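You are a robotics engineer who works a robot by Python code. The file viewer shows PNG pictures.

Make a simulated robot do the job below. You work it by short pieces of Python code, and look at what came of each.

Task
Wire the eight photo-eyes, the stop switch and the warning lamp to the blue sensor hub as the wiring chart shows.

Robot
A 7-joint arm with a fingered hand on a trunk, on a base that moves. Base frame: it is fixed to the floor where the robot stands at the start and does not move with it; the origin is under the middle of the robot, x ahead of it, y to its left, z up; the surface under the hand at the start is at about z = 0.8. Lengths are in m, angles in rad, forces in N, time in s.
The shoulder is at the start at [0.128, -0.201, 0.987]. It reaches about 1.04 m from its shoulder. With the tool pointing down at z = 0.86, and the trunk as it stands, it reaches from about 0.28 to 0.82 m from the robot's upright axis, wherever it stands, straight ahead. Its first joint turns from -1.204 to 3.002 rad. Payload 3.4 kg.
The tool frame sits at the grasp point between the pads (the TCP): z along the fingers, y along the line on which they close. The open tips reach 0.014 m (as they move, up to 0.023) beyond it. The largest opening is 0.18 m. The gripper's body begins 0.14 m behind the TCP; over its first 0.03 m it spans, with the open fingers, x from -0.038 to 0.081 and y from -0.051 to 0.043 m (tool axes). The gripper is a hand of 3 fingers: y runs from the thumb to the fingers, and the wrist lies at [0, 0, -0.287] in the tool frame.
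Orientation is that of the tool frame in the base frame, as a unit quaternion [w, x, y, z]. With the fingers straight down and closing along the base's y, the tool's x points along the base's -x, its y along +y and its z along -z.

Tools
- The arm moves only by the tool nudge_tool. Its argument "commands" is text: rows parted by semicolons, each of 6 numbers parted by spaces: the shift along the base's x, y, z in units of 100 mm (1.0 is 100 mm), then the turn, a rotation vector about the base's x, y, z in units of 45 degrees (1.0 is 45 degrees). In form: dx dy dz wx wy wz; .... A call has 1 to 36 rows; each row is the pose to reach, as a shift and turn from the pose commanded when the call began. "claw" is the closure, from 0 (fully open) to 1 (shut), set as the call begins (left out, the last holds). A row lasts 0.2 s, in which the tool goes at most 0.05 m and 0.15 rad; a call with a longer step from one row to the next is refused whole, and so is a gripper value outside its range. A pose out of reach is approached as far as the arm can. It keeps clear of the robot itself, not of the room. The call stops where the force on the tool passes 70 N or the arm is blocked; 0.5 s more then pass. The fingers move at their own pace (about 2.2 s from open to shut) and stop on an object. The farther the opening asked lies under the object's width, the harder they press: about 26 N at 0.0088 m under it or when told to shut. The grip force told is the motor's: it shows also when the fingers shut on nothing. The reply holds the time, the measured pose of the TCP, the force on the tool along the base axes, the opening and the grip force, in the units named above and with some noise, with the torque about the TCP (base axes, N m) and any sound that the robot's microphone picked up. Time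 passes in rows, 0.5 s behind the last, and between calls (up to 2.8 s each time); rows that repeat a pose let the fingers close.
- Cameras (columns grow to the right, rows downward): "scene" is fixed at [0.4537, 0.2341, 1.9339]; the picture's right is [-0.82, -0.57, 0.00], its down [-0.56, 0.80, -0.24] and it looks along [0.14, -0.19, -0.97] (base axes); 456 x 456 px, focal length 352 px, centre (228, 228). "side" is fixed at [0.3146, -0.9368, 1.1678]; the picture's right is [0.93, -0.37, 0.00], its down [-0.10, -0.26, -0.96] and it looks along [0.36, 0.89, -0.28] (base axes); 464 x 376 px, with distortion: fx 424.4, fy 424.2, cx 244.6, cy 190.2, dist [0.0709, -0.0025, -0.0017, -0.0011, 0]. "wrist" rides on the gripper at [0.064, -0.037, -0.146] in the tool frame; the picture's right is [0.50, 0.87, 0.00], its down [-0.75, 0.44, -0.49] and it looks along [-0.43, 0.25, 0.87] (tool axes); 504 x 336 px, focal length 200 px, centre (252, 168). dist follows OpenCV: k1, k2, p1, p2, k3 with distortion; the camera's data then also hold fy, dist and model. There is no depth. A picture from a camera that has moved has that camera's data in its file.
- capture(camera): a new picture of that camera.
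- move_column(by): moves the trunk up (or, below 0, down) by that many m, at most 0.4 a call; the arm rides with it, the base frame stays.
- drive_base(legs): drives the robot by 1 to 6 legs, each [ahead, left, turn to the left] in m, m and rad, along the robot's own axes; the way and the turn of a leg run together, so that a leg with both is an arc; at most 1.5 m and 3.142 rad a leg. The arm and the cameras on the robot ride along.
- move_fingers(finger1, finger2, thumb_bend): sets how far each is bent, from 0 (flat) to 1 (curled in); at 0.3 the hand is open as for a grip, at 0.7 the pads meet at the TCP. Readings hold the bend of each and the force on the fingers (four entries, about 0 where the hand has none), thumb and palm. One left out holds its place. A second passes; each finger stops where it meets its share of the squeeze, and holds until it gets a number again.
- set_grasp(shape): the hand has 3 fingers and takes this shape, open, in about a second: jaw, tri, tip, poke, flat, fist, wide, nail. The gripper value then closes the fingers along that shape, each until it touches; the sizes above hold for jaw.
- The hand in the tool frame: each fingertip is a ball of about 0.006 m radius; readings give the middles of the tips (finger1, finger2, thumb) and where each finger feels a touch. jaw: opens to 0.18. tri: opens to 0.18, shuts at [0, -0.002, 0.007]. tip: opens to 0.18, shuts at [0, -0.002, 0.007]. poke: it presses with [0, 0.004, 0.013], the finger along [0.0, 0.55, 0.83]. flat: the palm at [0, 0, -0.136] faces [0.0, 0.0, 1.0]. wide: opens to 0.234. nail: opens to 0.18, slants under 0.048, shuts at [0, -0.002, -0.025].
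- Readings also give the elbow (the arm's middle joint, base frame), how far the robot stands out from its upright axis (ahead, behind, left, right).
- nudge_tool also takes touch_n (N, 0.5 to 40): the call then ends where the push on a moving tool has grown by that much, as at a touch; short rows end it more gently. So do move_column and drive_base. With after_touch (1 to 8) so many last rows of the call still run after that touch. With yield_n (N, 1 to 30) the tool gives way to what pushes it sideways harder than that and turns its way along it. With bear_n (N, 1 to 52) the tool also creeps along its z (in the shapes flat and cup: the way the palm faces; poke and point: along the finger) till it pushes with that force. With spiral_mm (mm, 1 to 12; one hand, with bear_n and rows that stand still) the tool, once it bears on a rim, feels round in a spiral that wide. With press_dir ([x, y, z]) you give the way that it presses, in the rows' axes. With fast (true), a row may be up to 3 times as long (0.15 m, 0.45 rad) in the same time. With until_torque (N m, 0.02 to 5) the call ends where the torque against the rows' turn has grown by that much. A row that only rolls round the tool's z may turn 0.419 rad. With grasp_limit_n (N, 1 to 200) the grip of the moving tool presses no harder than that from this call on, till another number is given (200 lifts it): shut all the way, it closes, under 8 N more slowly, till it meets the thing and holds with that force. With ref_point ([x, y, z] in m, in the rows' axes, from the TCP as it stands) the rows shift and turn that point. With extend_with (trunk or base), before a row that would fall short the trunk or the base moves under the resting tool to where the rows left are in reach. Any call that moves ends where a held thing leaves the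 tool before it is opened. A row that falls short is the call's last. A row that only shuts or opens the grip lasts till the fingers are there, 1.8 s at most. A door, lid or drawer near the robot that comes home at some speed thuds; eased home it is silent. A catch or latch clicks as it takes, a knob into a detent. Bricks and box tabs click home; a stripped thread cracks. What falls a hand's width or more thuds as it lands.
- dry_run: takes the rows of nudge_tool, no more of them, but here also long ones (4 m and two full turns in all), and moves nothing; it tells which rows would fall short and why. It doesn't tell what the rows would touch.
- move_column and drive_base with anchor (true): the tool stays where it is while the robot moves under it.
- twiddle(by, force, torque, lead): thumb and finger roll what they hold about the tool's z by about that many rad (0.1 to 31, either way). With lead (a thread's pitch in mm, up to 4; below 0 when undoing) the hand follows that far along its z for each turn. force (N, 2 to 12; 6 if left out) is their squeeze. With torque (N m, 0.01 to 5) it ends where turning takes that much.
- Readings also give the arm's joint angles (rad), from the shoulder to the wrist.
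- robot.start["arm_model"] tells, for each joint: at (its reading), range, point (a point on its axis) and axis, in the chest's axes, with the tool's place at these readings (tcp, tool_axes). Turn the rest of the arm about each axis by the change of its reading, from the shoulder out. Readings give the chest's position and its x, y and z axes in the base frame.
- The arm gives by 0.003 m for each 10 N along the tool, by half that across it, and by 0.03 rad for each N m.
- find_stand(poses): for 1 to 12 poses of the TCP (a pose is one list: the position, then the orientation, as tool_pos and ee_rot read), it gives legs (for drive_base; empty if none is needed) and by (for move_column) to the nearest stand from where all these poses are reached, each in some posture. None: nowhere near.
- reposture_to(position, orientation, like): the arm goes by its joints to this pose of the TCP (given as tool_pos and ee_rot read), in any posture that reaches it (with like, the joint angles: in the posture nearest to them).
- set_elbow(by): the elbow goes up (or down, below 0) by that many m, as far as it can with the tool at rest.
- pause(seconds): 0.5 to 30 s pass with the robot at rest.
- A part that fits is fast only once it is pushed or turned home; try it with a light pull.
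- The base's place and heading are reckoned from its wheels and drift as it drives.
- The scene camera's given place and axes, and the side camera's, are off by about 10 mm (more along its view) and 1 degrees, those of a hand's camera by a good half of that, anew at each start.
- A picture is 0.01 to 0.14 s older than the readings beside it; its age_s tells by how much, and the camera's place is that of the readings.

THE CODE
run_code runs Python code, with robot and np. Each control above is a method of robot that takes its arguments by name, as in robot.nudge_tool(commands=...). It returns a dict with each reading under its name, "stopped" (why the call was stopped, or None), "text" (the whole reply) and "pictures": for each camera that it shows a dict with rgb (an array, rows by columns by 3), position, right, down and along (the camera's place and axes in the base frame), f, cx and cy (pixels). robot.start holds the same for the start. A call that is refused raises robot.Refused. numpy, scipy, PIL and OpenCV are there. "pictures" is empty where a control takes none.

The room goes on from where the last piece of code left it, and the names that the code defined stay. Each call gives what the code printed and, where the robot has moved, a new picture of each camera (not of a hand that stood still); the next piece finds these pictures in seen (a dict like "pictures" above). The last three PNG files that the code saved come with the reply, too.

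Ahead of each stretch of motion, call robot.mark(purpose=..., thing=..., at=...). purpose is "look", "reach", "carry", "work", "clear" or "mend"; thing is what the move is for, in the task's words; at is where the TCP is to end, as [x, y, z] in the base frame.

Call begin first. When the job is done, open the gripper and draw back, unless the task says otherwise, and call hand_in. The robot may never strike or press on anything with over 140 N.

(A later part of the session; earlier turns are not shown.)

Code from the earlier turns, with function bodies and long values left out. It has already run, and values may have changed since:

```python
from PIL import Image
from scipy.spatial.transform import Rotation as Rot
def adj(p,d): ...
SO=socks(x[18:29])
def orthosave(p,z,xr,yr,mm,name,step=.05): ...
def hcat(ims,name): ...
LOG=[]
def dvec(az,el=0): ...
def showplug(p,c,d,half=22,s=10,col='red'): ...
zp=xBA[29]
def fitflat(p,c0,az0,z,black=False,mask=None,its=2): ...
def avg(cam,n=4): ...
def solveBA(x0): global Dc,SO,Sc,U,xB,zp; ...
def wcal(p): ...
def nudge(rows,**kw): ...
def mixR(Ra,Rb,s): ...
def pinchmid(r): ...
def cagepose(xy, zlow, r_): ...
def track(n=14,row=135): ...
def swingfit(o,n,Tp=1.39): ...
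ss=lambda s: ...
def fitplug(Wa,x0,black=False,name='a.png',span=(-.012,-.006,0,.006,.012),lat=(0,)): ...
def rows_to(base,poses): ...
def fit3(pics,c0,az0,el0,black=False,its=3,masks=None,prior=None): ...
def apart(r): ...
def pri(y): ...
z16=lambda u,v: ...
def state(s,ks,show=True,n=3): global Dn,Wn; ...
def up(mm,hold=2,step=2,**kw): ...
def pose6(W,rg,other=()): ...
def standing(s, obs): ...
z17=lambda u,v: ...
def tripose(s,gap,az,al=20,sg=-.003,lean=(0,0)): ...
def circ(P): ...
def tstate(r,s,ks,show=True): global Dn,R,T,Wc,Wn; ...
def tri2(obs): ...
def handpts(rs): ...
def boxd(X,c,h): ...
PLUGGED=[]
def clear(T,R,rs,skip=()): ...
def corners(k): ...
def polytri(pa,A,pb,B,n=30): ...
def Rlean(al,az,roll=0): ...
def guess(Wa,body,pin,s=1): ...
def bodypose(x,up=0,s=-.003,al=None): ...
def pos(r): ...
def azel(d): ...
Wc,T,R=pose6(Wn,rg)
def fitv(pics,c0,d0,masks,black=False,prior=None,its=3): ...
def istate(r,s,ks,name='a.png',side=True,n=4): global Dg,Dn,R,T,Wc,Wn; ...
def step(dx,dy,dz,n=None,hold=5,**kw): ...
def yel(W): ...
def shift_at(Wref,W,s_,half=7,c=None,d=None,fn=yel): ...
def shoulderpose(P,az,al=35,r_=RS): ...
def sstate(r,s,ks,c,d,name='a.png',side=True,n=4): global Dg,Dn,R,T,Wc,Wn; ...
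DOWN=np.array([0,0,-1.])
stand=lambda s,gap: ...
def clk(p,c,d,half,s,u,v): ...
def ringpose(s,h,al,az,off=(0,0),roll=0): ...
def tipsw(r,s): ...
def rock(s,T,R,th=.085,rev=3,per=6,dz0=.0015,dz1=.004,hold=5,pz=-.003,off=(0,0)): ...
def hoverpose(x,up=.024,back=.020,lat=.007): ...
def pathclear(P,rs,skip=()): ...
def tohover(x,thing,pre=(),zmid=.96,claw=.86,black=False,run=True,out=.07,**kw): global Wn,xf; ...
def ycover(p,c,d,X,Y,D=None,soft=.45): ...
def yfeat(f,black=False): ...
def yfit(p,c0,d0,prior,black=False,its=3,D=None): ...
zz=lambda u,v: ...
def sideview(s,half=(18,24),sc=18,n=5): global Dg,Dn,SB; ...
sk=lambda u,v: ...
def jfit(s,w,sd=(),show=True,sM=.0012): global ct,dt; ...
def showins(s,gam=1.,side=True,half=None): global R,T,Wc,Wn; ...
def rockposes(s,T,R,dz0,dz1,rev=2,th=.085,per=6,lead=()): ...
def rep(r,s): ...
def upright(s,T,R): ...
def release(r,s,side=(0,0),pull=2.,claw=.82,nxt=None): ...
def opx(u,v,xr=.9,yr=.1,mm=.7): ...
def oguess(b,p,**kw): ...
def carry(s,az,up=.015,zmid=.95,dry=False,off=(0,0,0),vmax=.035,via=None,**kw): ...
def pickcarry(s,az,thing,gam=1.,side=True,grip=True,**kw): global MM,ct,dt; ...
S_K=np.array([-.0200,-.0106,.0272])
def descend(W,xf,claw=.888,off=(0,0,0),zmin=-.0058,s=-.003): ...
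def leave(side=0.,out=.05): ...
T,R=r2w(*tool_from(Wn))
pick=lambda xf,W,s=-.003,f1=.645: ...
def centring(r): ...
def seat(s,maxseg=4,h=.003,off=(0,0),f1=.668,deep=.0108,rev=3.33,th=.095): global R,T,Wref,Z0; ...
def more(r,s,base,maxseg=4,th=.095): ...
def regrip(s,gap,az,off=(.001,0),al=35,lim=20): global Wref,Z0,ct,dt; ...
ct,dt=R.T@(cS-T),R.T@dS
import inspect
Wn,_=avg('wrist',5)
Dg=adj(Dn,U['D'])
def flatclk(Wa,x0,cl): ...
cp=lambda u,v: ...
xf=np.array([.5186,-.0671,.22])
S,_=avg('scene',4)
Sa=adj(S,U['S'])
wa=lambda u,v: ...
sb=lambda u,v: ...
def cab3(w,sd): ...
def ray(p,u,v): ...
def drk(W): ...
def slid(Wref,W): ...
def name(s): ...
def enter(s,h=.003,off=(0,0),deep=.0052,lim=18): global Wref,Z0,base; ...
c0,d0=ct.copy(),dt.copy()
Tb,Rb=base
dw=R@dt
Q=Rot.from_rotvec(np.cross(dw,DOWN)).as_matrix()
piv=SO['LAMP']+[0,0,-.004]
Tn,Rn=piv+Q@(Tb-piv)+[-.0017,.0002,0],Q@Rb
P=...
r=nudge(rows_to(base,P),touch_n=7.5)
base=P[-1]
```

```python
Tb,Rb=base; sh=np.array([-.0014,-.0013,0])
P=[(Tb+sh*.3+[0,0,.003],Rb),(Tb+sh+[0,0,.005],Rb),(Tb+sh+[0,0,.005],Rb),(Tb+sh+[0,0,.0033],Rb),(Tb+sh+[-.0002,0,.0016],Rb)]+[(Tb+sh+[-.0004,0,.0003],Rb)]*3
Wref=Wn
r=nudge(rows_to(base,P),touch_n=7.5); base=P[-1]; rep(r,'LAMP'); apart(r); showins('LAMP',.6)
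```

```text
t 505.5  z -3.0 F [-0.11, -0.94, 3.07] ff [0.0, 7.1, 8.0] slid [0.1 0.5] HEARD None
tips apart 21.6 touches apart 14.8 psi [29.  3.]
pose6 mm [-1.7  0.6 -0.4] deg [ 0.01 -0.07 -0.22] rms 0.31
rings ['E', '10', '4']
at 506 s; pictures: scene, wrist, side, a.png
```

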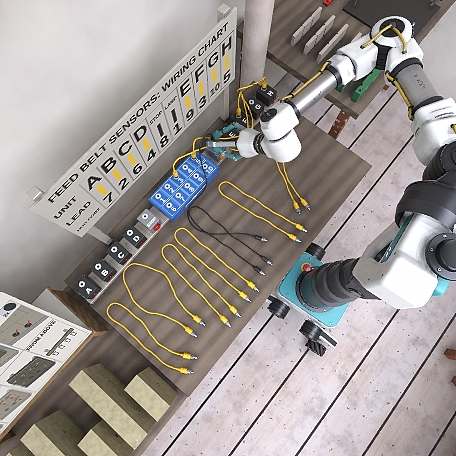

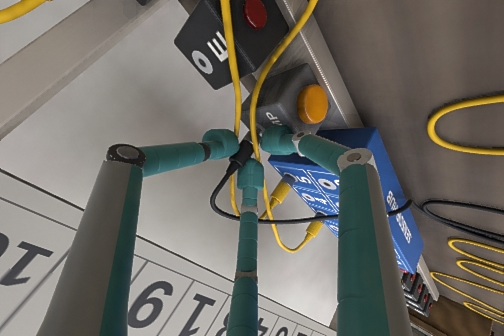

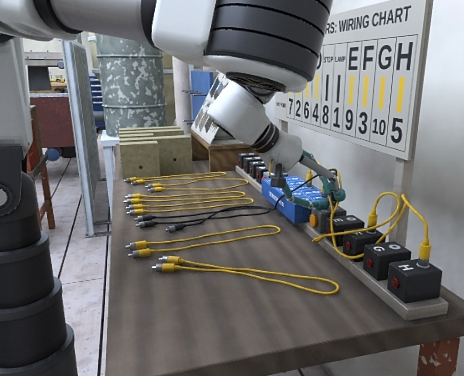

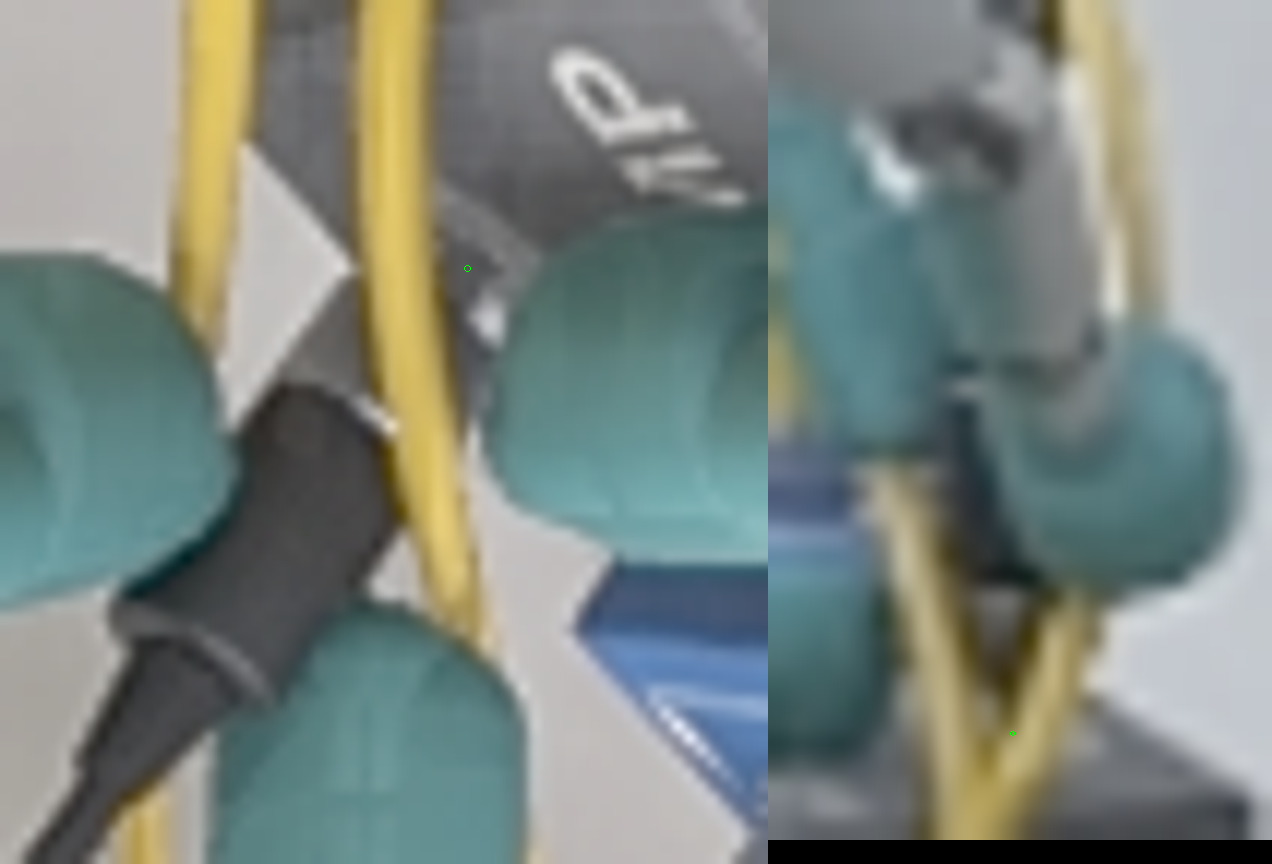

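```python
def drive(s,f1=.668,rev=2.67,th=.095,dz=.0052,F=None,maxseg=3):
    global base
    F=np.array(LOG[-1]['mean force'] if F is None else F)
    r=robot.move_fingers(finger1=f1,finger2=.81,thumb_bend=.81); LOG.append(r); apart(r); print(r['finger forces'],r['force'])
    if min(r['finger forces'][1],r['finger forces'][4])<5: print('WEAK'); return r
    b=(base[0]+np.r_[np.clip(F[:2]*.0008,-.0012,.0012),0],base[1]); d0=np.clip((4.8-F[2])*.0008,0,.002)
    P=rockposes(s,*b,d0,d0+dz*rev/3.33,rev=rev,th=th); P+=[P[-1]]*2
    r=nudge(rows_to(base,P),touch_n=9); base=P[-1]; rep(r,s); apart(r); return r
Wref=Wn; r=drive('LAMP',rev=2)
```

```text
tips apart 21.6 touches apart 14.3 psi [ 31. -46.]
[0.0, 7.7, 0.0, 0.1, 9.3, 0.0] [-1.3, -0.1, 2.5]
t 510.5  z -3.7 F [-0.87, -0.77, 6.07] ff [0.0, 7.9, 9.1] slid [-0.3  1.3] HEARD None
tips apart 21.3 touches apart 14.4 psi [30. -6.]
at 511 s; pictures: scene, wrist, side
```

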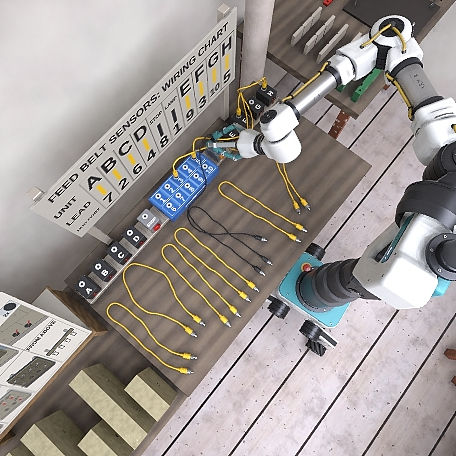

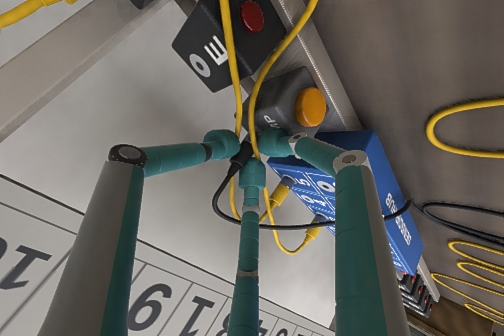

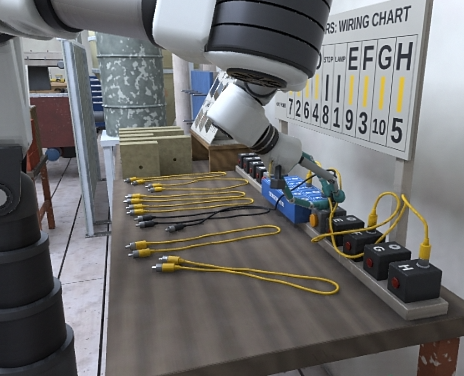

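```python
print(r['fingertips'],r['touch'],r['ft_torque']); showins('LAMP',.6); tipsw(r,'LAMP')
```

```text
[[0.0137, 0.0086, 0.0064], [-0.0047, 0.0084, 0.0028], [-0.0002, -0.0123, 0.0054]] [None, [-0.0043, 0.0044, 0.0041], [-0.0008, -0.0095, 0.0059]] [-0.01, -0.05, -0.02]
pose6 mm [-2.3 -0.   0.5] deg [-0.04 -0.03 -0.07] rms 0.18
rings ['E', '10', '4']
 tips [array([-14.9,   7. ,  11.6]), array([-6.9, 12.1, 27.8]), array([-2.2, -8.7, 26.5])]
 touch [None, array([-5.1,  8.3, 27.4]), array([-2.1, -5.8, 26.1])]
at 511 s; pictures: a.png
```

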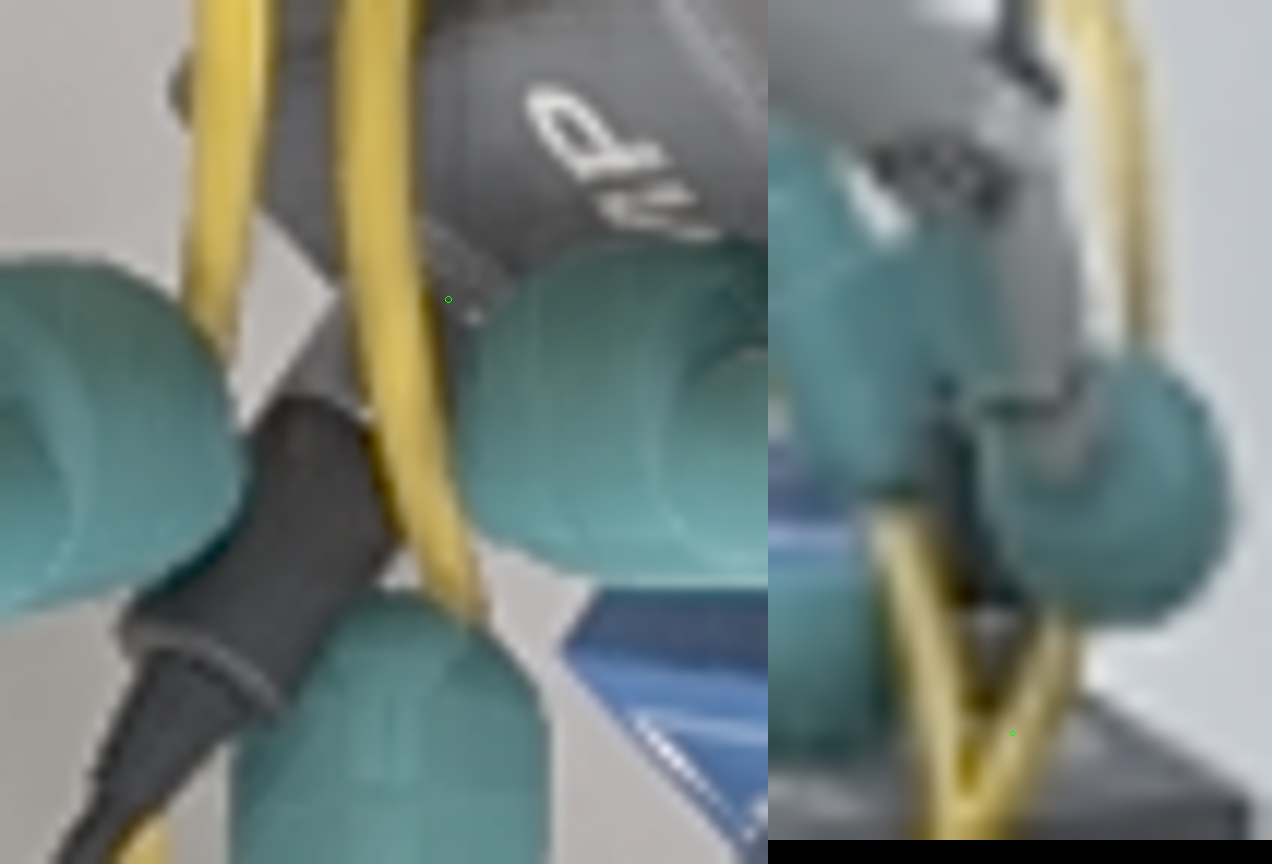

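```python
def pinchw(r):
    u=np.array([r['touch'][1],r['touch'][2]]).mean(0); return T+R@u
def upr(s,lean,b):   # lean: where the plug's axis passes (from the socket), 26 mm up
    d=-np.r_[lean[:2],lean[2]+.003]; d/=np.linalg.norm(d); Q=Rot.from_rotvec(np.cross(d,DOWN)).as_matrix(); piv=SO[s]+[0,0,-.003]; return piv+Q@(b[0]-piv),Q@b[1]
b=upr('LAMP',np.array([-.0031,.0011,.0267]),base)
P=[((base[0]+b[0])/2,mixR(base[1],b[1],.5))]+rockposes('LAMP',*b,0,.0028,rev=2,th=.095); P+=[P[-1]]*2
Wref=Wn; r=nudge(rows_to(base,P),touch_n=9); base=P[-1]; rep(r,'LAMP'); apart(r); showins('LAMP',.6); tipsw(r,'LAMP')
```

```text
t 513.9  z -7.7 F [-0.6, -1.33, 5.92] ff [0.1, 8.5, 8.7] slid [-0.8  0.5] HEARD None
tips apart 21.3 touches apart 14.2 psi [37. -2.]
pose6 mm [-2.  -0.2  0.6] deg [ 0.05 -0.08 -0.13] rms 0.24
rings ['E', '10', '4']
 tips [array([-13.6,   6.1,  10.8]), array([-3.9, 10.6, 26.2]), array([  0.6, -10.1,  23.7])]
 touch [None, array([-1.8,  7.5, 24.8]), array([ 0.9, -6.4, 23.2])]
at 514 s; pictures: scene, wrist, side, a.png
```

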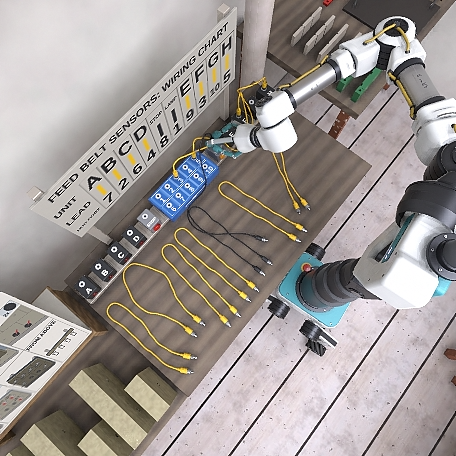

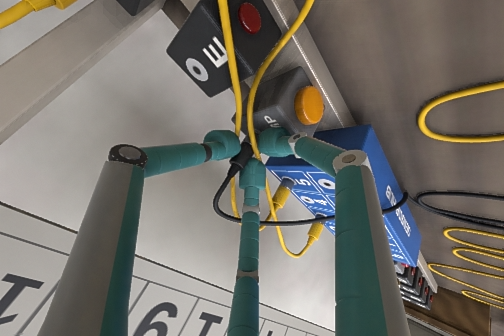

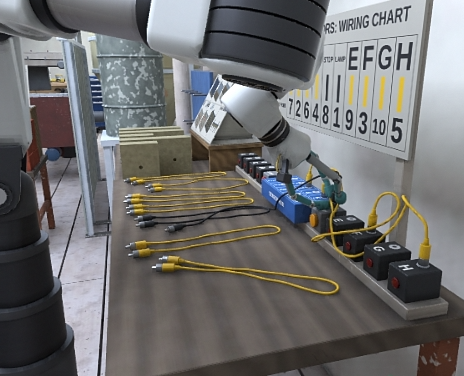

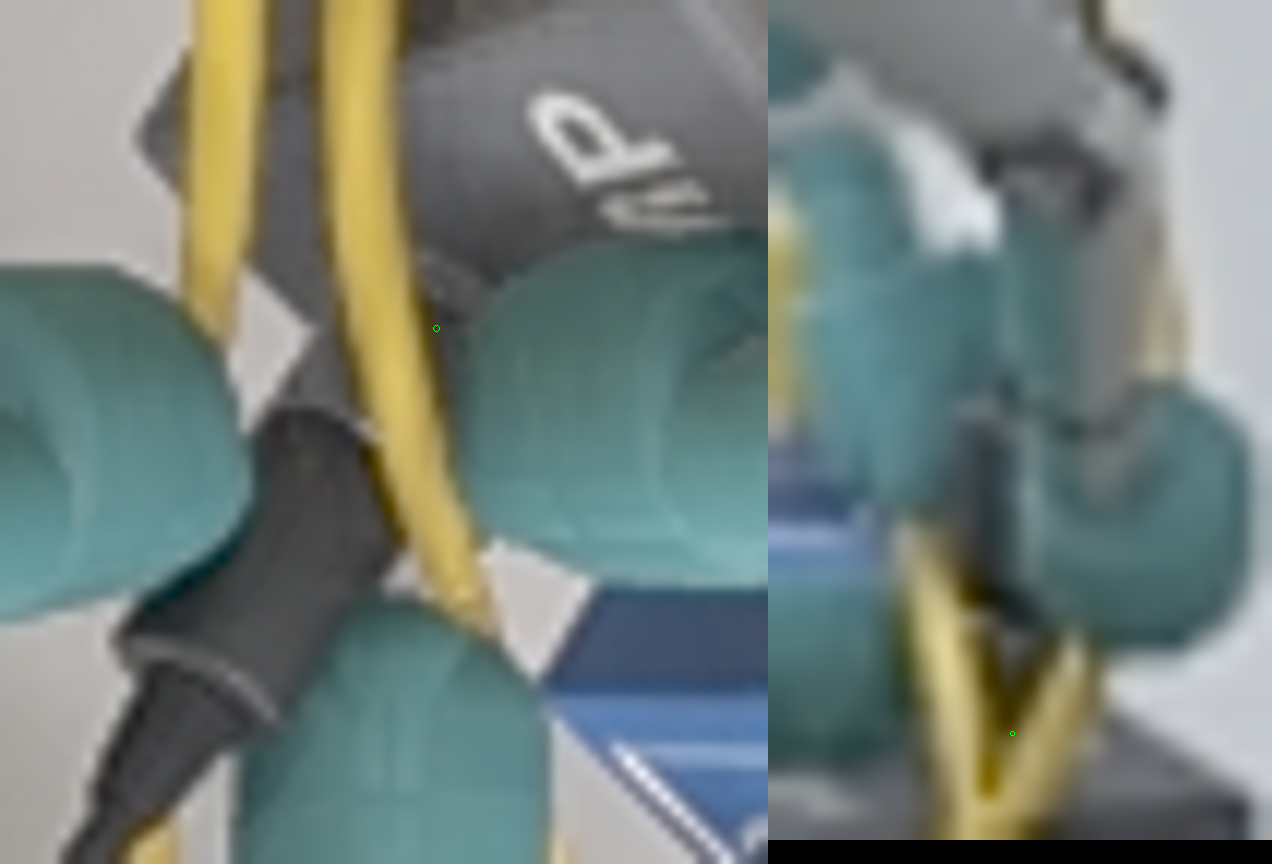

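```python
def again(s,sh=(0,0),dz=(.0003,.0018),rev=1.34,th=.095):
    global base
    P=rockposes(s,base[0]+np.r_[sh,0],base[1],*dz,rev=rev,th=th); P+=[P[-1]]*2
    r=nudge(rows_to(base,P),touch_n=9); base=P[-1]; rep(r,s); apart(r); return r
r=again('LAMP',(.0002,-.0008))
```

```text
t 516.4  z -8.7 F [-0.54, -0.61, 6.78] ff [0.0, 8.1, 9.0] slid [-1.7  0.6] HEARD None
tips apart 21.6 touches apart 14.0 psi [ 31. -11.]
at 517 s; pictures: scene, wrist, side
```

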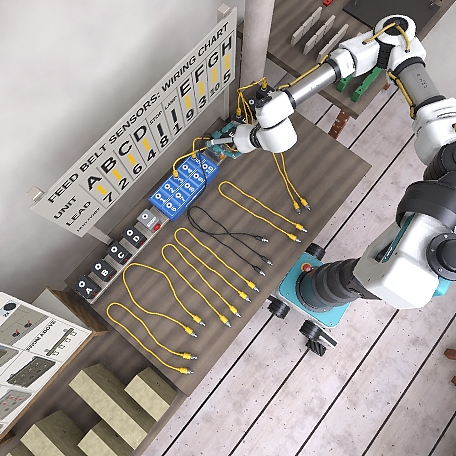

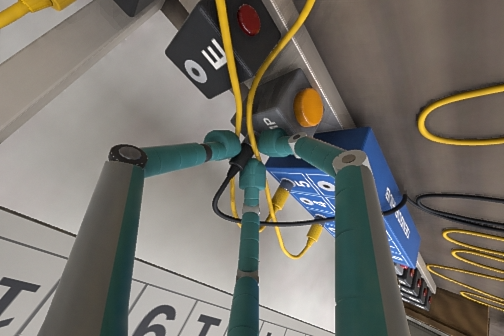

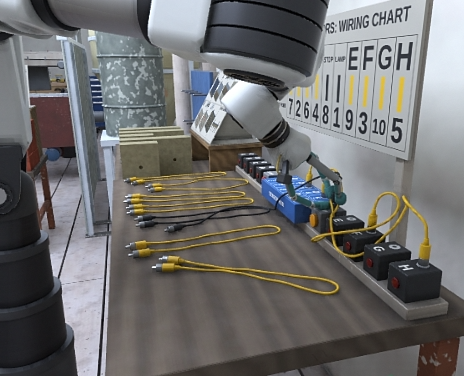

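```python
showins('LAMP',.5); tipsw(r,'LAMP'); print(r['fingertips'],r['ft_torque'])
q=dict(Wc); q['rgb']=(255*(Wn['rgb']/255.)**.5).astype(np.uint8)
hcat([showplug(q,*stand('LAMP',0),30,12),showplug(Dg,*stand('LAMP',0),18,20)],'b.png')
```

```text
pose6 mm [-2.1  0.3 -0.4] deg [-0.01 -0.06 -0.18] rms 0.29
rings ['E', '10', '4']
 tips [array([-13.4,   6. ,   8.7]), array([-3.6, 10.9, 23.4]), array([  0.9, -10.1,  21.6])]
 touch [None, array([-1.5,  6.9, 21.9]), array([ 0.5, -6.9, 21.8])]
[[0.0137, 0.0086, 0.0064], [-0.0044, 0.0088, 0.0034], [-0.0002, -0.0123, 0.0054]] [-0.03, -0.04, -0.02]
at 517 s; pictures: a.png, b.png
```

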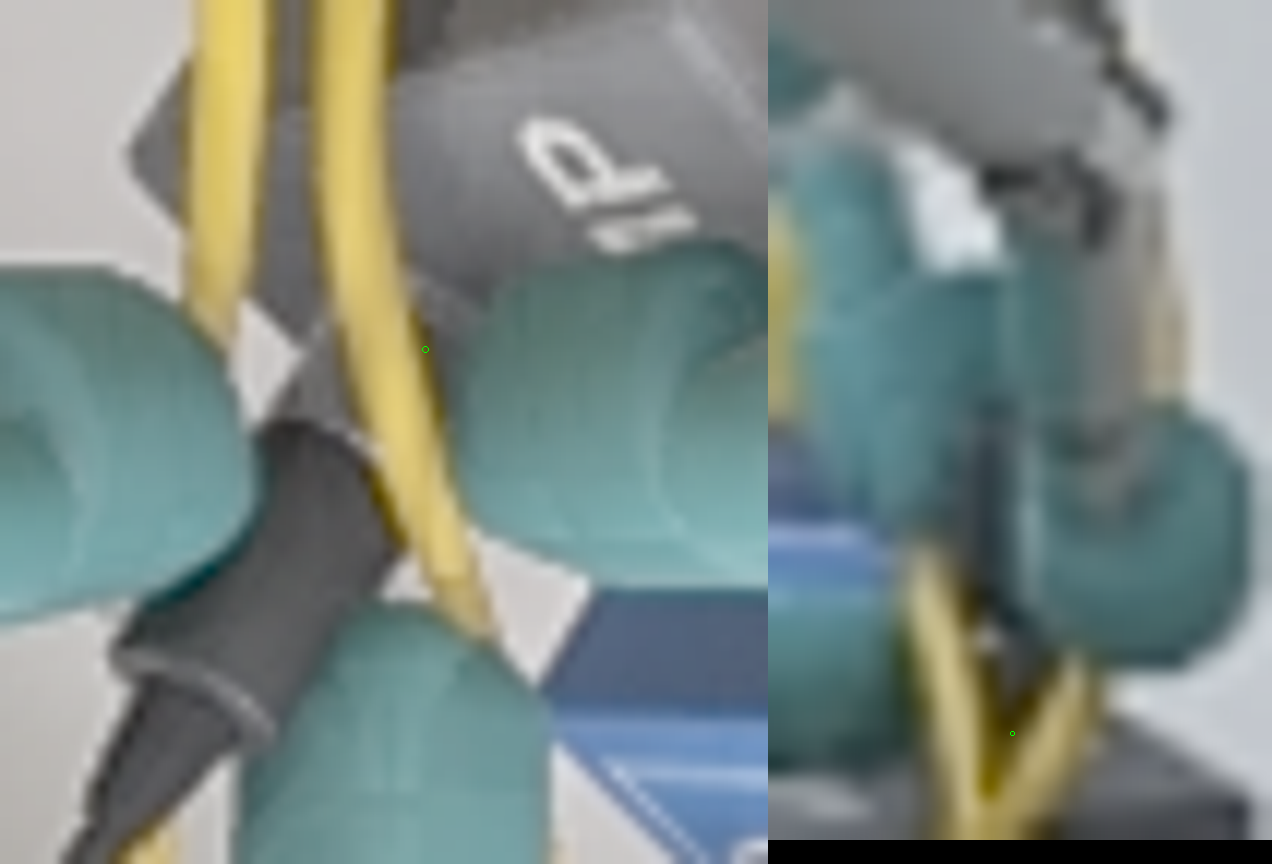

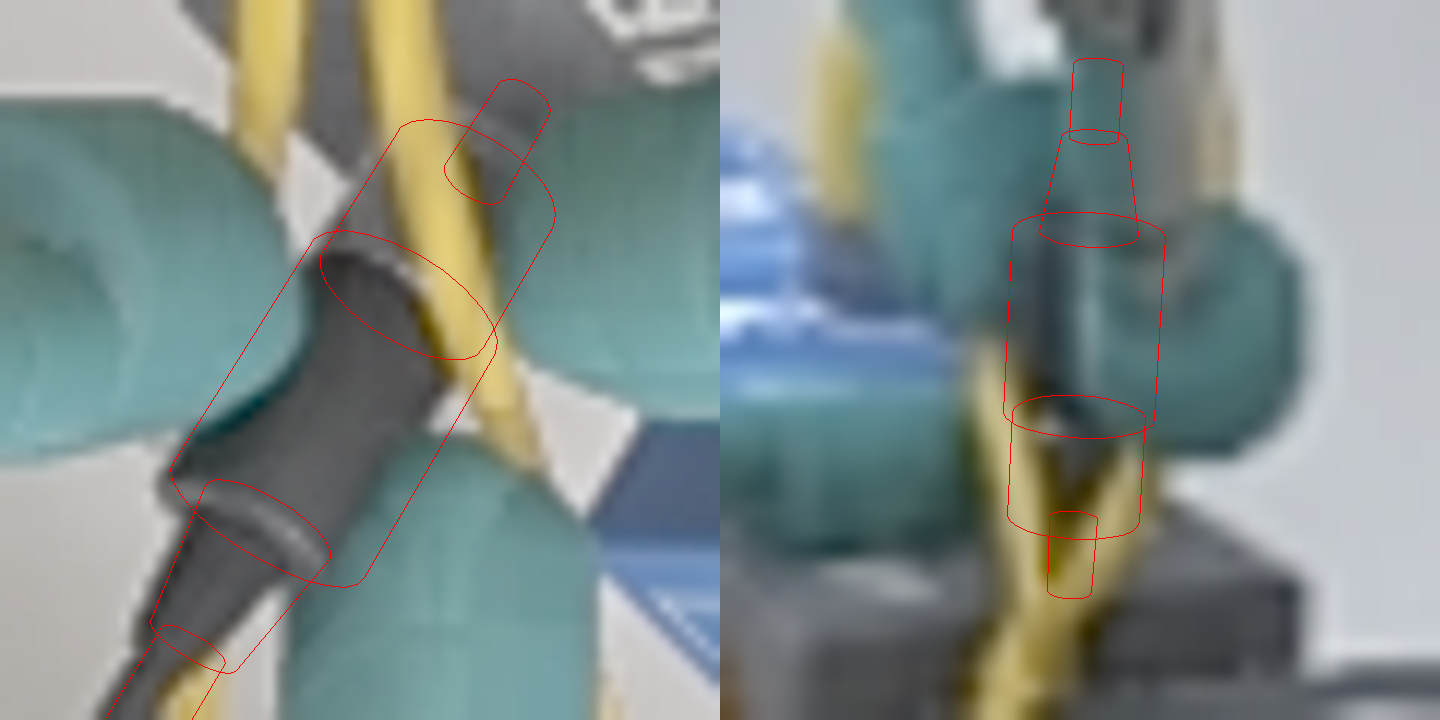

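```python
Wref=Wn; r=again('LAMP',(0,.0003),dz=(0,.0009),rev=1.67,th=.12)
```

```text
t 519.5  z -11.0 F [-1.53, -0.51, 5.48] ff [2.1, 7.5, 7.7] slid [-0.7  0.2] HEARD snap
tips apart 21.1 touches apart 15.5 psi [48.  2.]
at 520 s; pictures: scene, wrist, side
```

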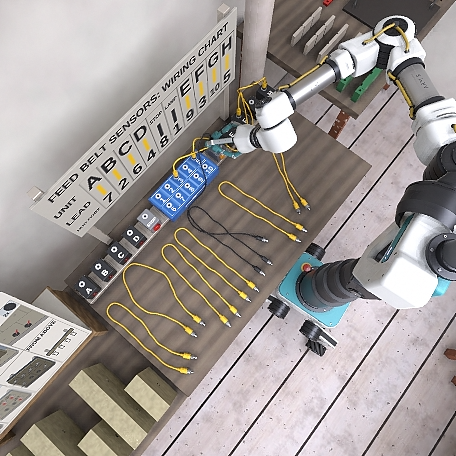

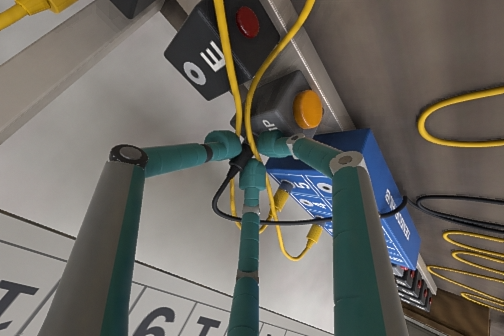

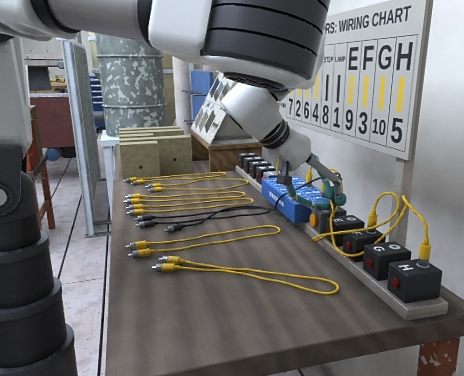

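```python
def release(r,s,pull=2.):
    F=np.array(r.get('mean force') or r['force']); z0=pos(r)[0][2]
    r=step(0,0,(F[2]+pull)*1.1,n=2,hold=2); print('pull: F',r.get('mean force') or r['force'],'rose %.1f'%((pos(r)[0][2]-z0)*1e3),'HEARD',r.get('heard'),r['stopped'],r['finger forces'])
    if s not in PLUGGED: PLUGGED.append(s)
    return r
r=release(r,'LAMP')
def bench(xr=(.38,.80),yr=(-.30,.15),mm=.5,n=6):
    global S,Sa
    S,_=avg('scene',n); Sa=adj(S,U['S']); q=dict(Sa); q['rgb']=(255*(S['rgb']/255.)**.7).astype(np.uint8); orthosave(q,zp,xr,yr,mm,'a.png')
bench()
```

```text
pull: F [-0.52, 0.48, -7.01] rose 3.5 HEARD None None [0.1, 7.8, 0.1, 0.0, 7.5, 0.0]
at 521 s; pictures: scene, wrist, side, a.png
```

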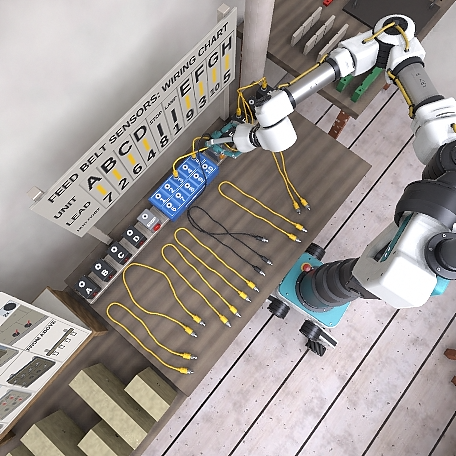

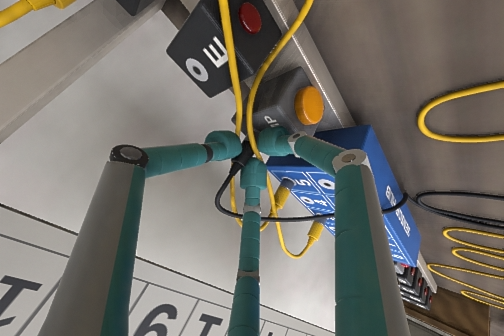

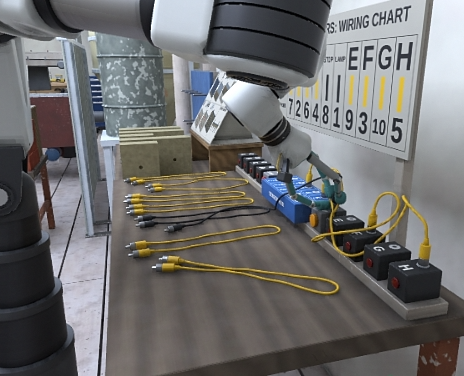

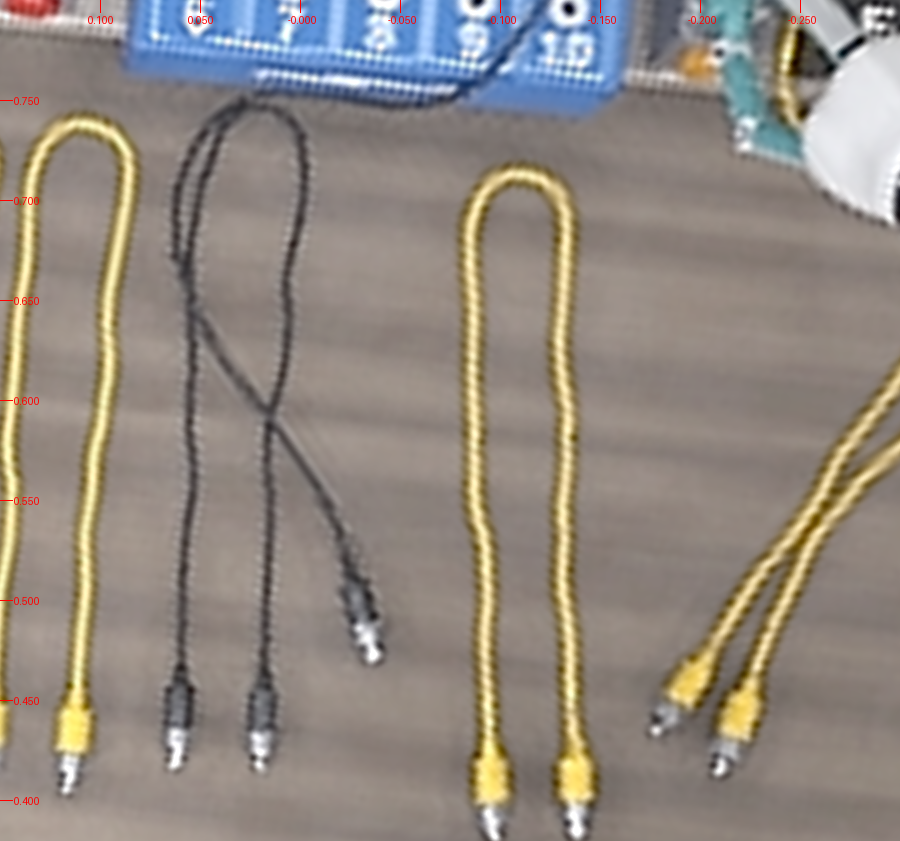

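```python
def release(r,s,pull=2.):
    F=np.array(r.get('mean force') or r['force']); z0=pos(r)[0][2]
    r=step(0,0,(F[2]+pull)*.9,n=2,hold=2); print('pull: F',r.get('mean force') or r['force'],'rose %.1f'%((pos(r)[0][2]-z0)*1e3),'HEARD',r.get('heard'),r['stopped'],r['finger forces'])
    if s not in PLUGGED: PLUGGED.append(s)
    return r
src=inspect.getsource(fitplug).replace("<70) if black","<95) if black"); exec(src)
x,e=fitflat(Sa,(.498,-.030),.27,zp,black=True,its=3); print(x,e)
r=tohover(tuple(x),'black lead, plug for hub port 1',pre=leave(),out=.08,zmid=.95,vmax=.04,wmax=.135,black=True)
Wa=wcal(Wn); q=dict(Wa); q['rgb']=(255*(Wa['rgb']/255.)**.6).astype(np.uint8)
hcat([showplug(q,np.r_[xf[:2],zp],dvec(xf[2]),30,12),Image.fromarray(q['rgb']).crop((210,118,270,178)).resize((720,720),Image.BICUBIC)],'a.png')
```

```text
[ 0.4992 -0.029   0.2566] 1.625706352607057
21 every row is in reach
clear ('bench', (23, 44))
rows 21 miss mm [-2.2  0.1  1.1] deg [-0.1 -0.1 -0.1]
t=525.4; stopped=None; force=[0.6, 0.0, 0.0]; joint angles=[1.314, 0.098, -1.812, 1.103, -1.131, 1.808, 1.824]
plug [ 0.5025 -0.0309  0.1943] moved mm [ 3.2 -1.9] deg -3.6 e [np.float64(2.07), np.float64(2.07), np.float64(2.07)]
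at 525 s; pictures: scene, wrist, side, a.png
```

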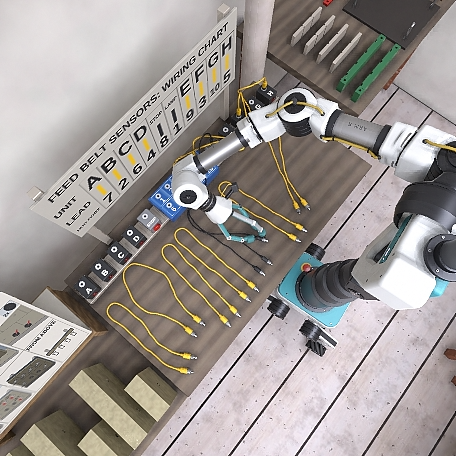

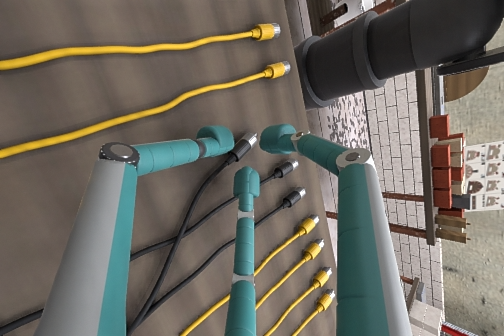

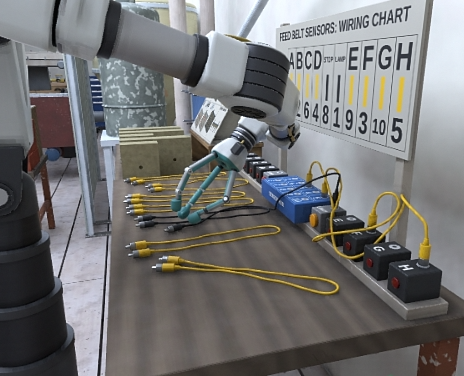

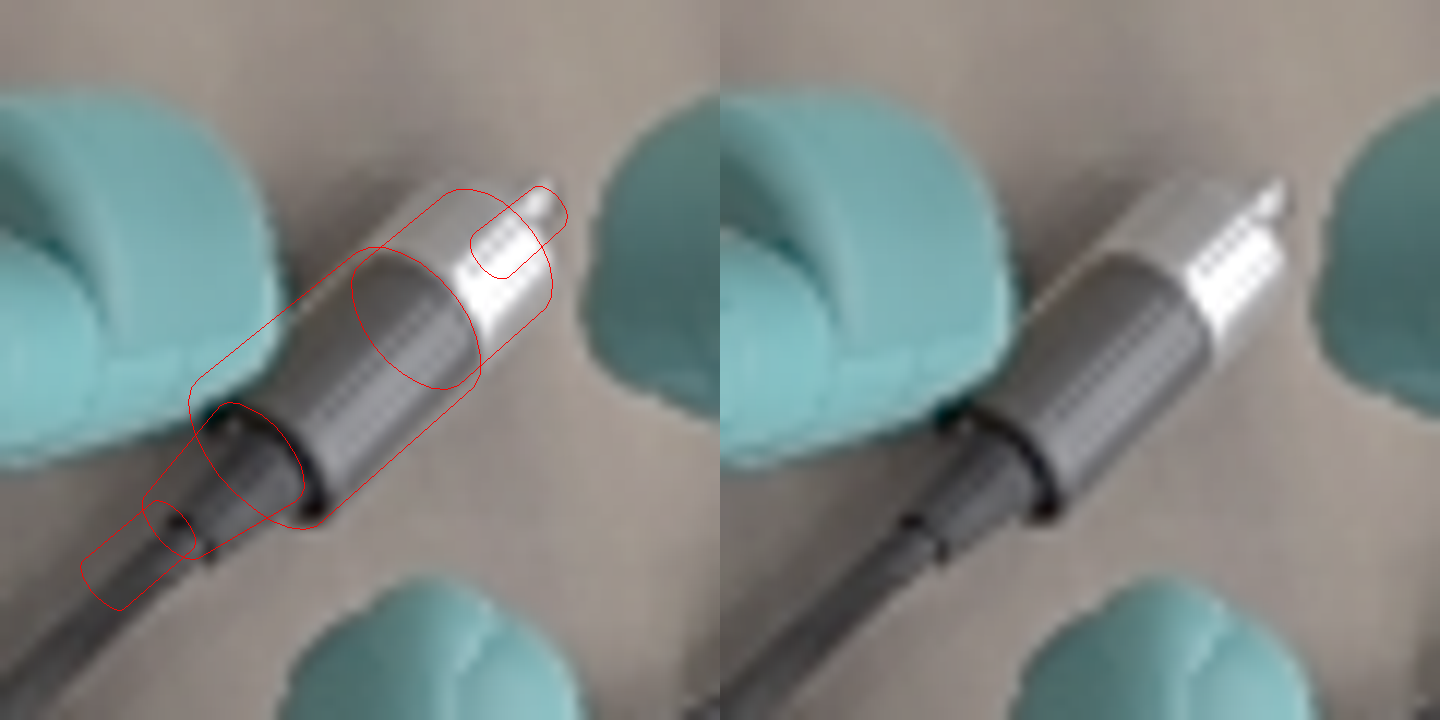

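```python
xf=flatclk(Wa,xf,[(S_K[0],cp(915,545)),(S_K[1],cp(992,470)),(S_K[2],cp(1265,203))])
r=pickcarry('1',.2,'black lead to hub port 1',gam=.6,zmid=.96)
```

```text
[ 0.5023 -0.0305  0.2651] [ 0.47 -0.32  0.12 -0.1  -0.78  0.46]
end - plan mm [-1.2  0.1 -0.3] rows 11  [-0.3, 1.1, 1.1] [0.0, 0.1, 0.0, 0.1, 1.1, 0.1]
tips apart 24.0 touches apart 15.2 psi [ 7. -9.]
[0.0, 8.0, 0.1, 0.0, 8.2, 0.1] [[-0.006, 0.0094, 0.0053], [-0.0001, -0.0139, 0.0057]] [-0.2, -0.3, -0.3]
clear ('bench', (24, 44))
17 every row is in reach
rows 17 miss mm [-1.4 -0.5  3.1] deg [-0.1  0.1 -0. ]
t=533.3; stopped=None; force=[-0.3, -0.1, -0.1]; finger forces=[0.1, 7.9, 0.0, 0.0, 7.9, 0.0]; fingertips=[[0.0167, 0.0104, 0.0064], [-0.0043, 0.008, 0.0048], [-0.0001, -0.0139, 0.0057]]
tips apart 22.3 touches apart 14.6 psi [33. -6.]
M [-0.0032 -0.0018  0.0056]
pose6 mm [-2.4  0.6  0.3] deg [ 0.09 -0.05 -0.19] rms 0.40
rings ['1', '2', '6', '7', '8']
at 533 s; pictures: scene, wrist, side, a.png
```

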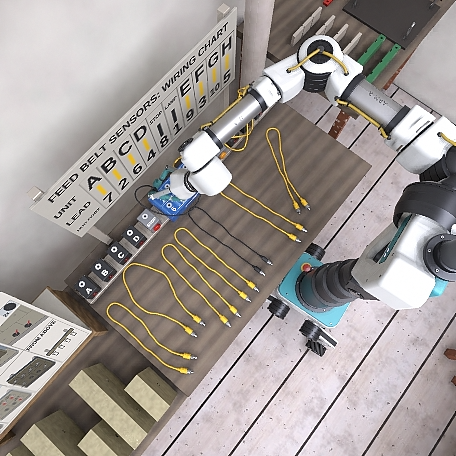

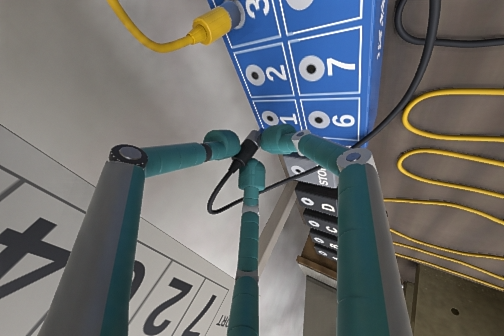

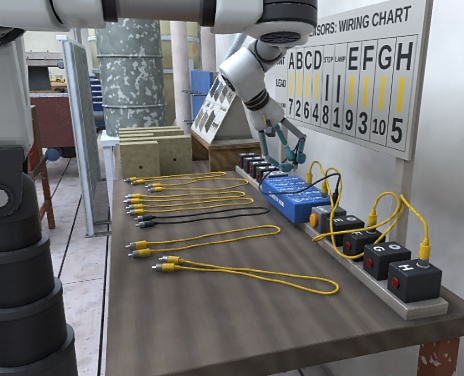

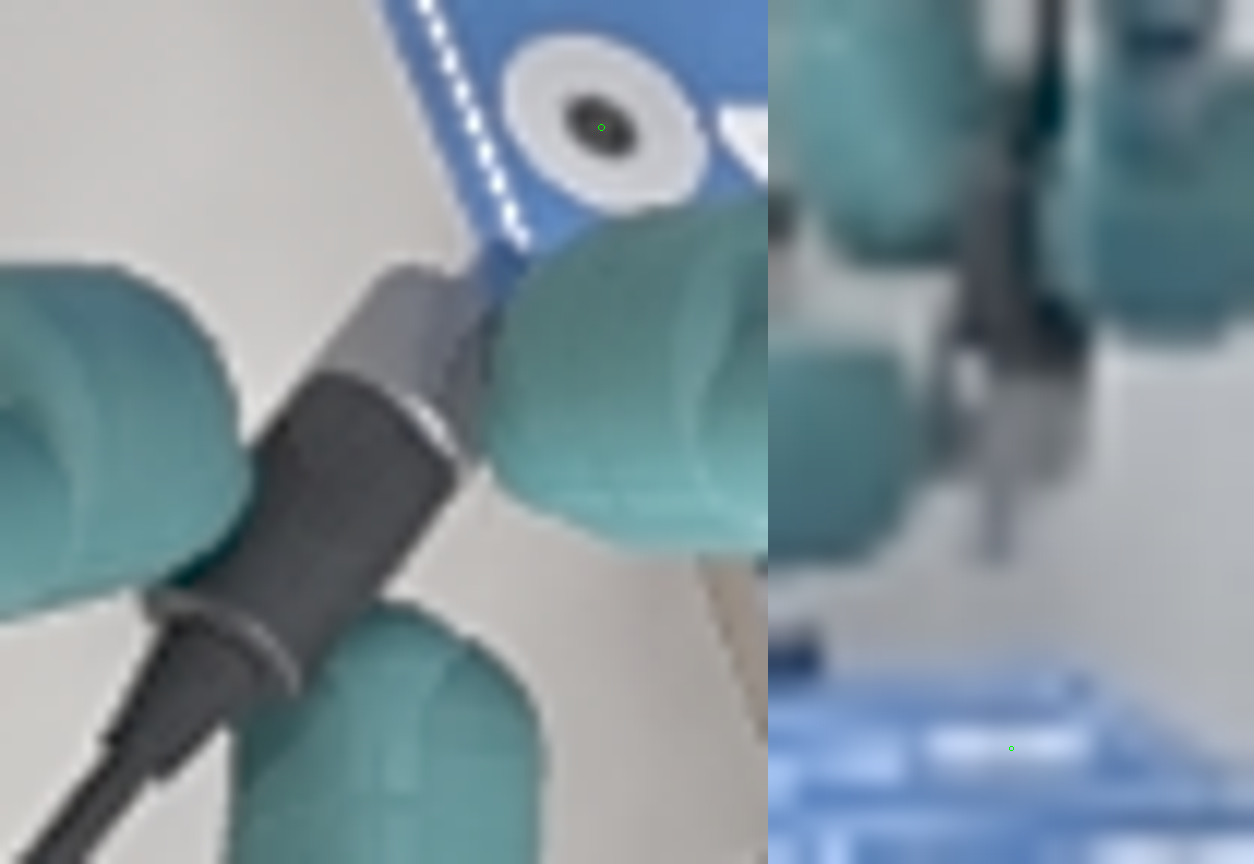

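```python
Wc['rgb']=(255*(Wn['rgb']/255.)**.6).astype(np.uint8)
jfit('1',[(138,757),(222,648),(497,272),(392,425)],[(.010,(1016,368)),(.0215,(1006,474)),(.0272,(995,542))],show=True); centring(r)
hcat([showplug(Wc,*stand('3',0),30,12)],'b.png')
```

```text
res [ 1.2 -0.9 -0.3  0.2  1.6 -0.9 -2.8  2.2  0.   0.5 -0.2  1.3  0.2  0.5 -1.3  0.2  0.4] sd tilt 1.4
ct [ 0.0005 -0.0028  0.0073] dt [0.7075 0.2029 0.6769] alpha 47 pinch at s -3.6 tip [-4.4 -3.8 19.2] top leans [6.8 3.5]
axis beyond the tips line mm -0.3 finger1 gap mm 3.4
at 533 s; pictures: a.png, b.png
```

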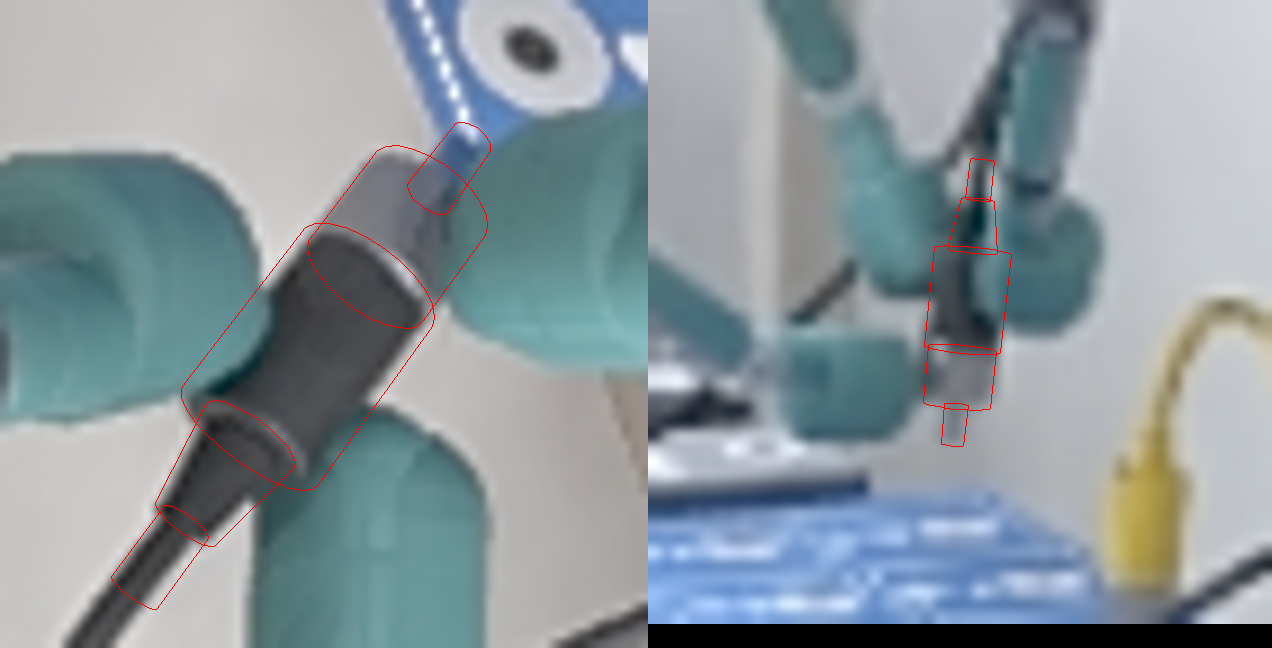

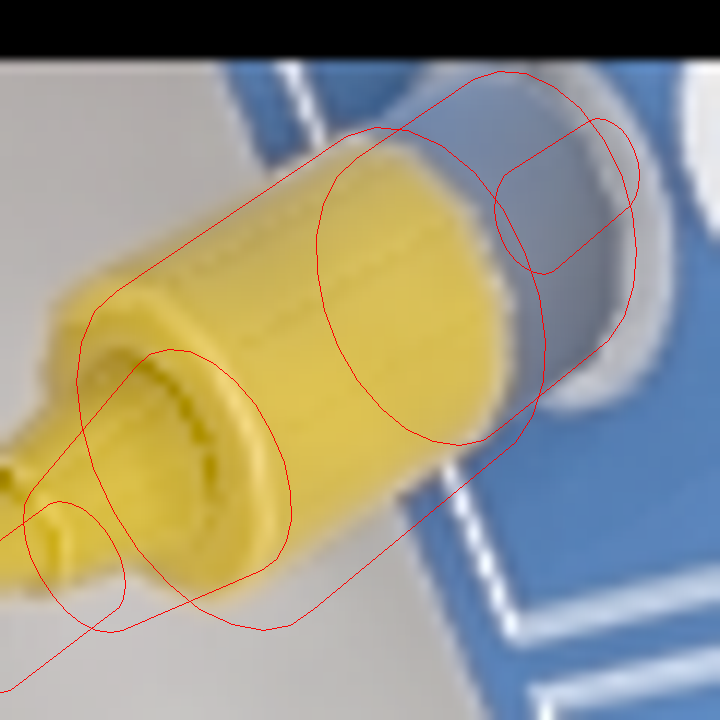

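```python
src=inspect.getsource(enter).replace("(.001,h,h+.002,h+.0037,h+deep,h+deep,h+deep)","(.001,h,h+deep*.4,h+deep*.75,h+deep,h+deep,h+deep)"); exec(src)
r=enter('1',off=(-.0007,0),deep=.0045); showins('1',.6); tipsw(r,'1')
```

```text
t 535.5  z -3.1 F [0.09, -0.44, 4.43] ff [0.0, 8.4, 8.6] slid [-1.2 -0.6] HEARD None
tips apart 22.3 touches apart 14.3 psi [28. -1.]
pose6 mm [-2.2  0.5 -0.3] deg [ 0.01 -0.02 -0.23] rms 0.16
rings ['2', '7', '8']
 tips [array([-15.6,   1.9,  13.3]), array([-4.2, 10.3, 31.4]), array([ 5.3, -9.8, 30.6])]
 touch [None, array([-1.8,  7.5, 31.2]), array([ 4.3, -5.4, 29.4])]
at 536 s; pictures: scene, wrist, side, a.png
```

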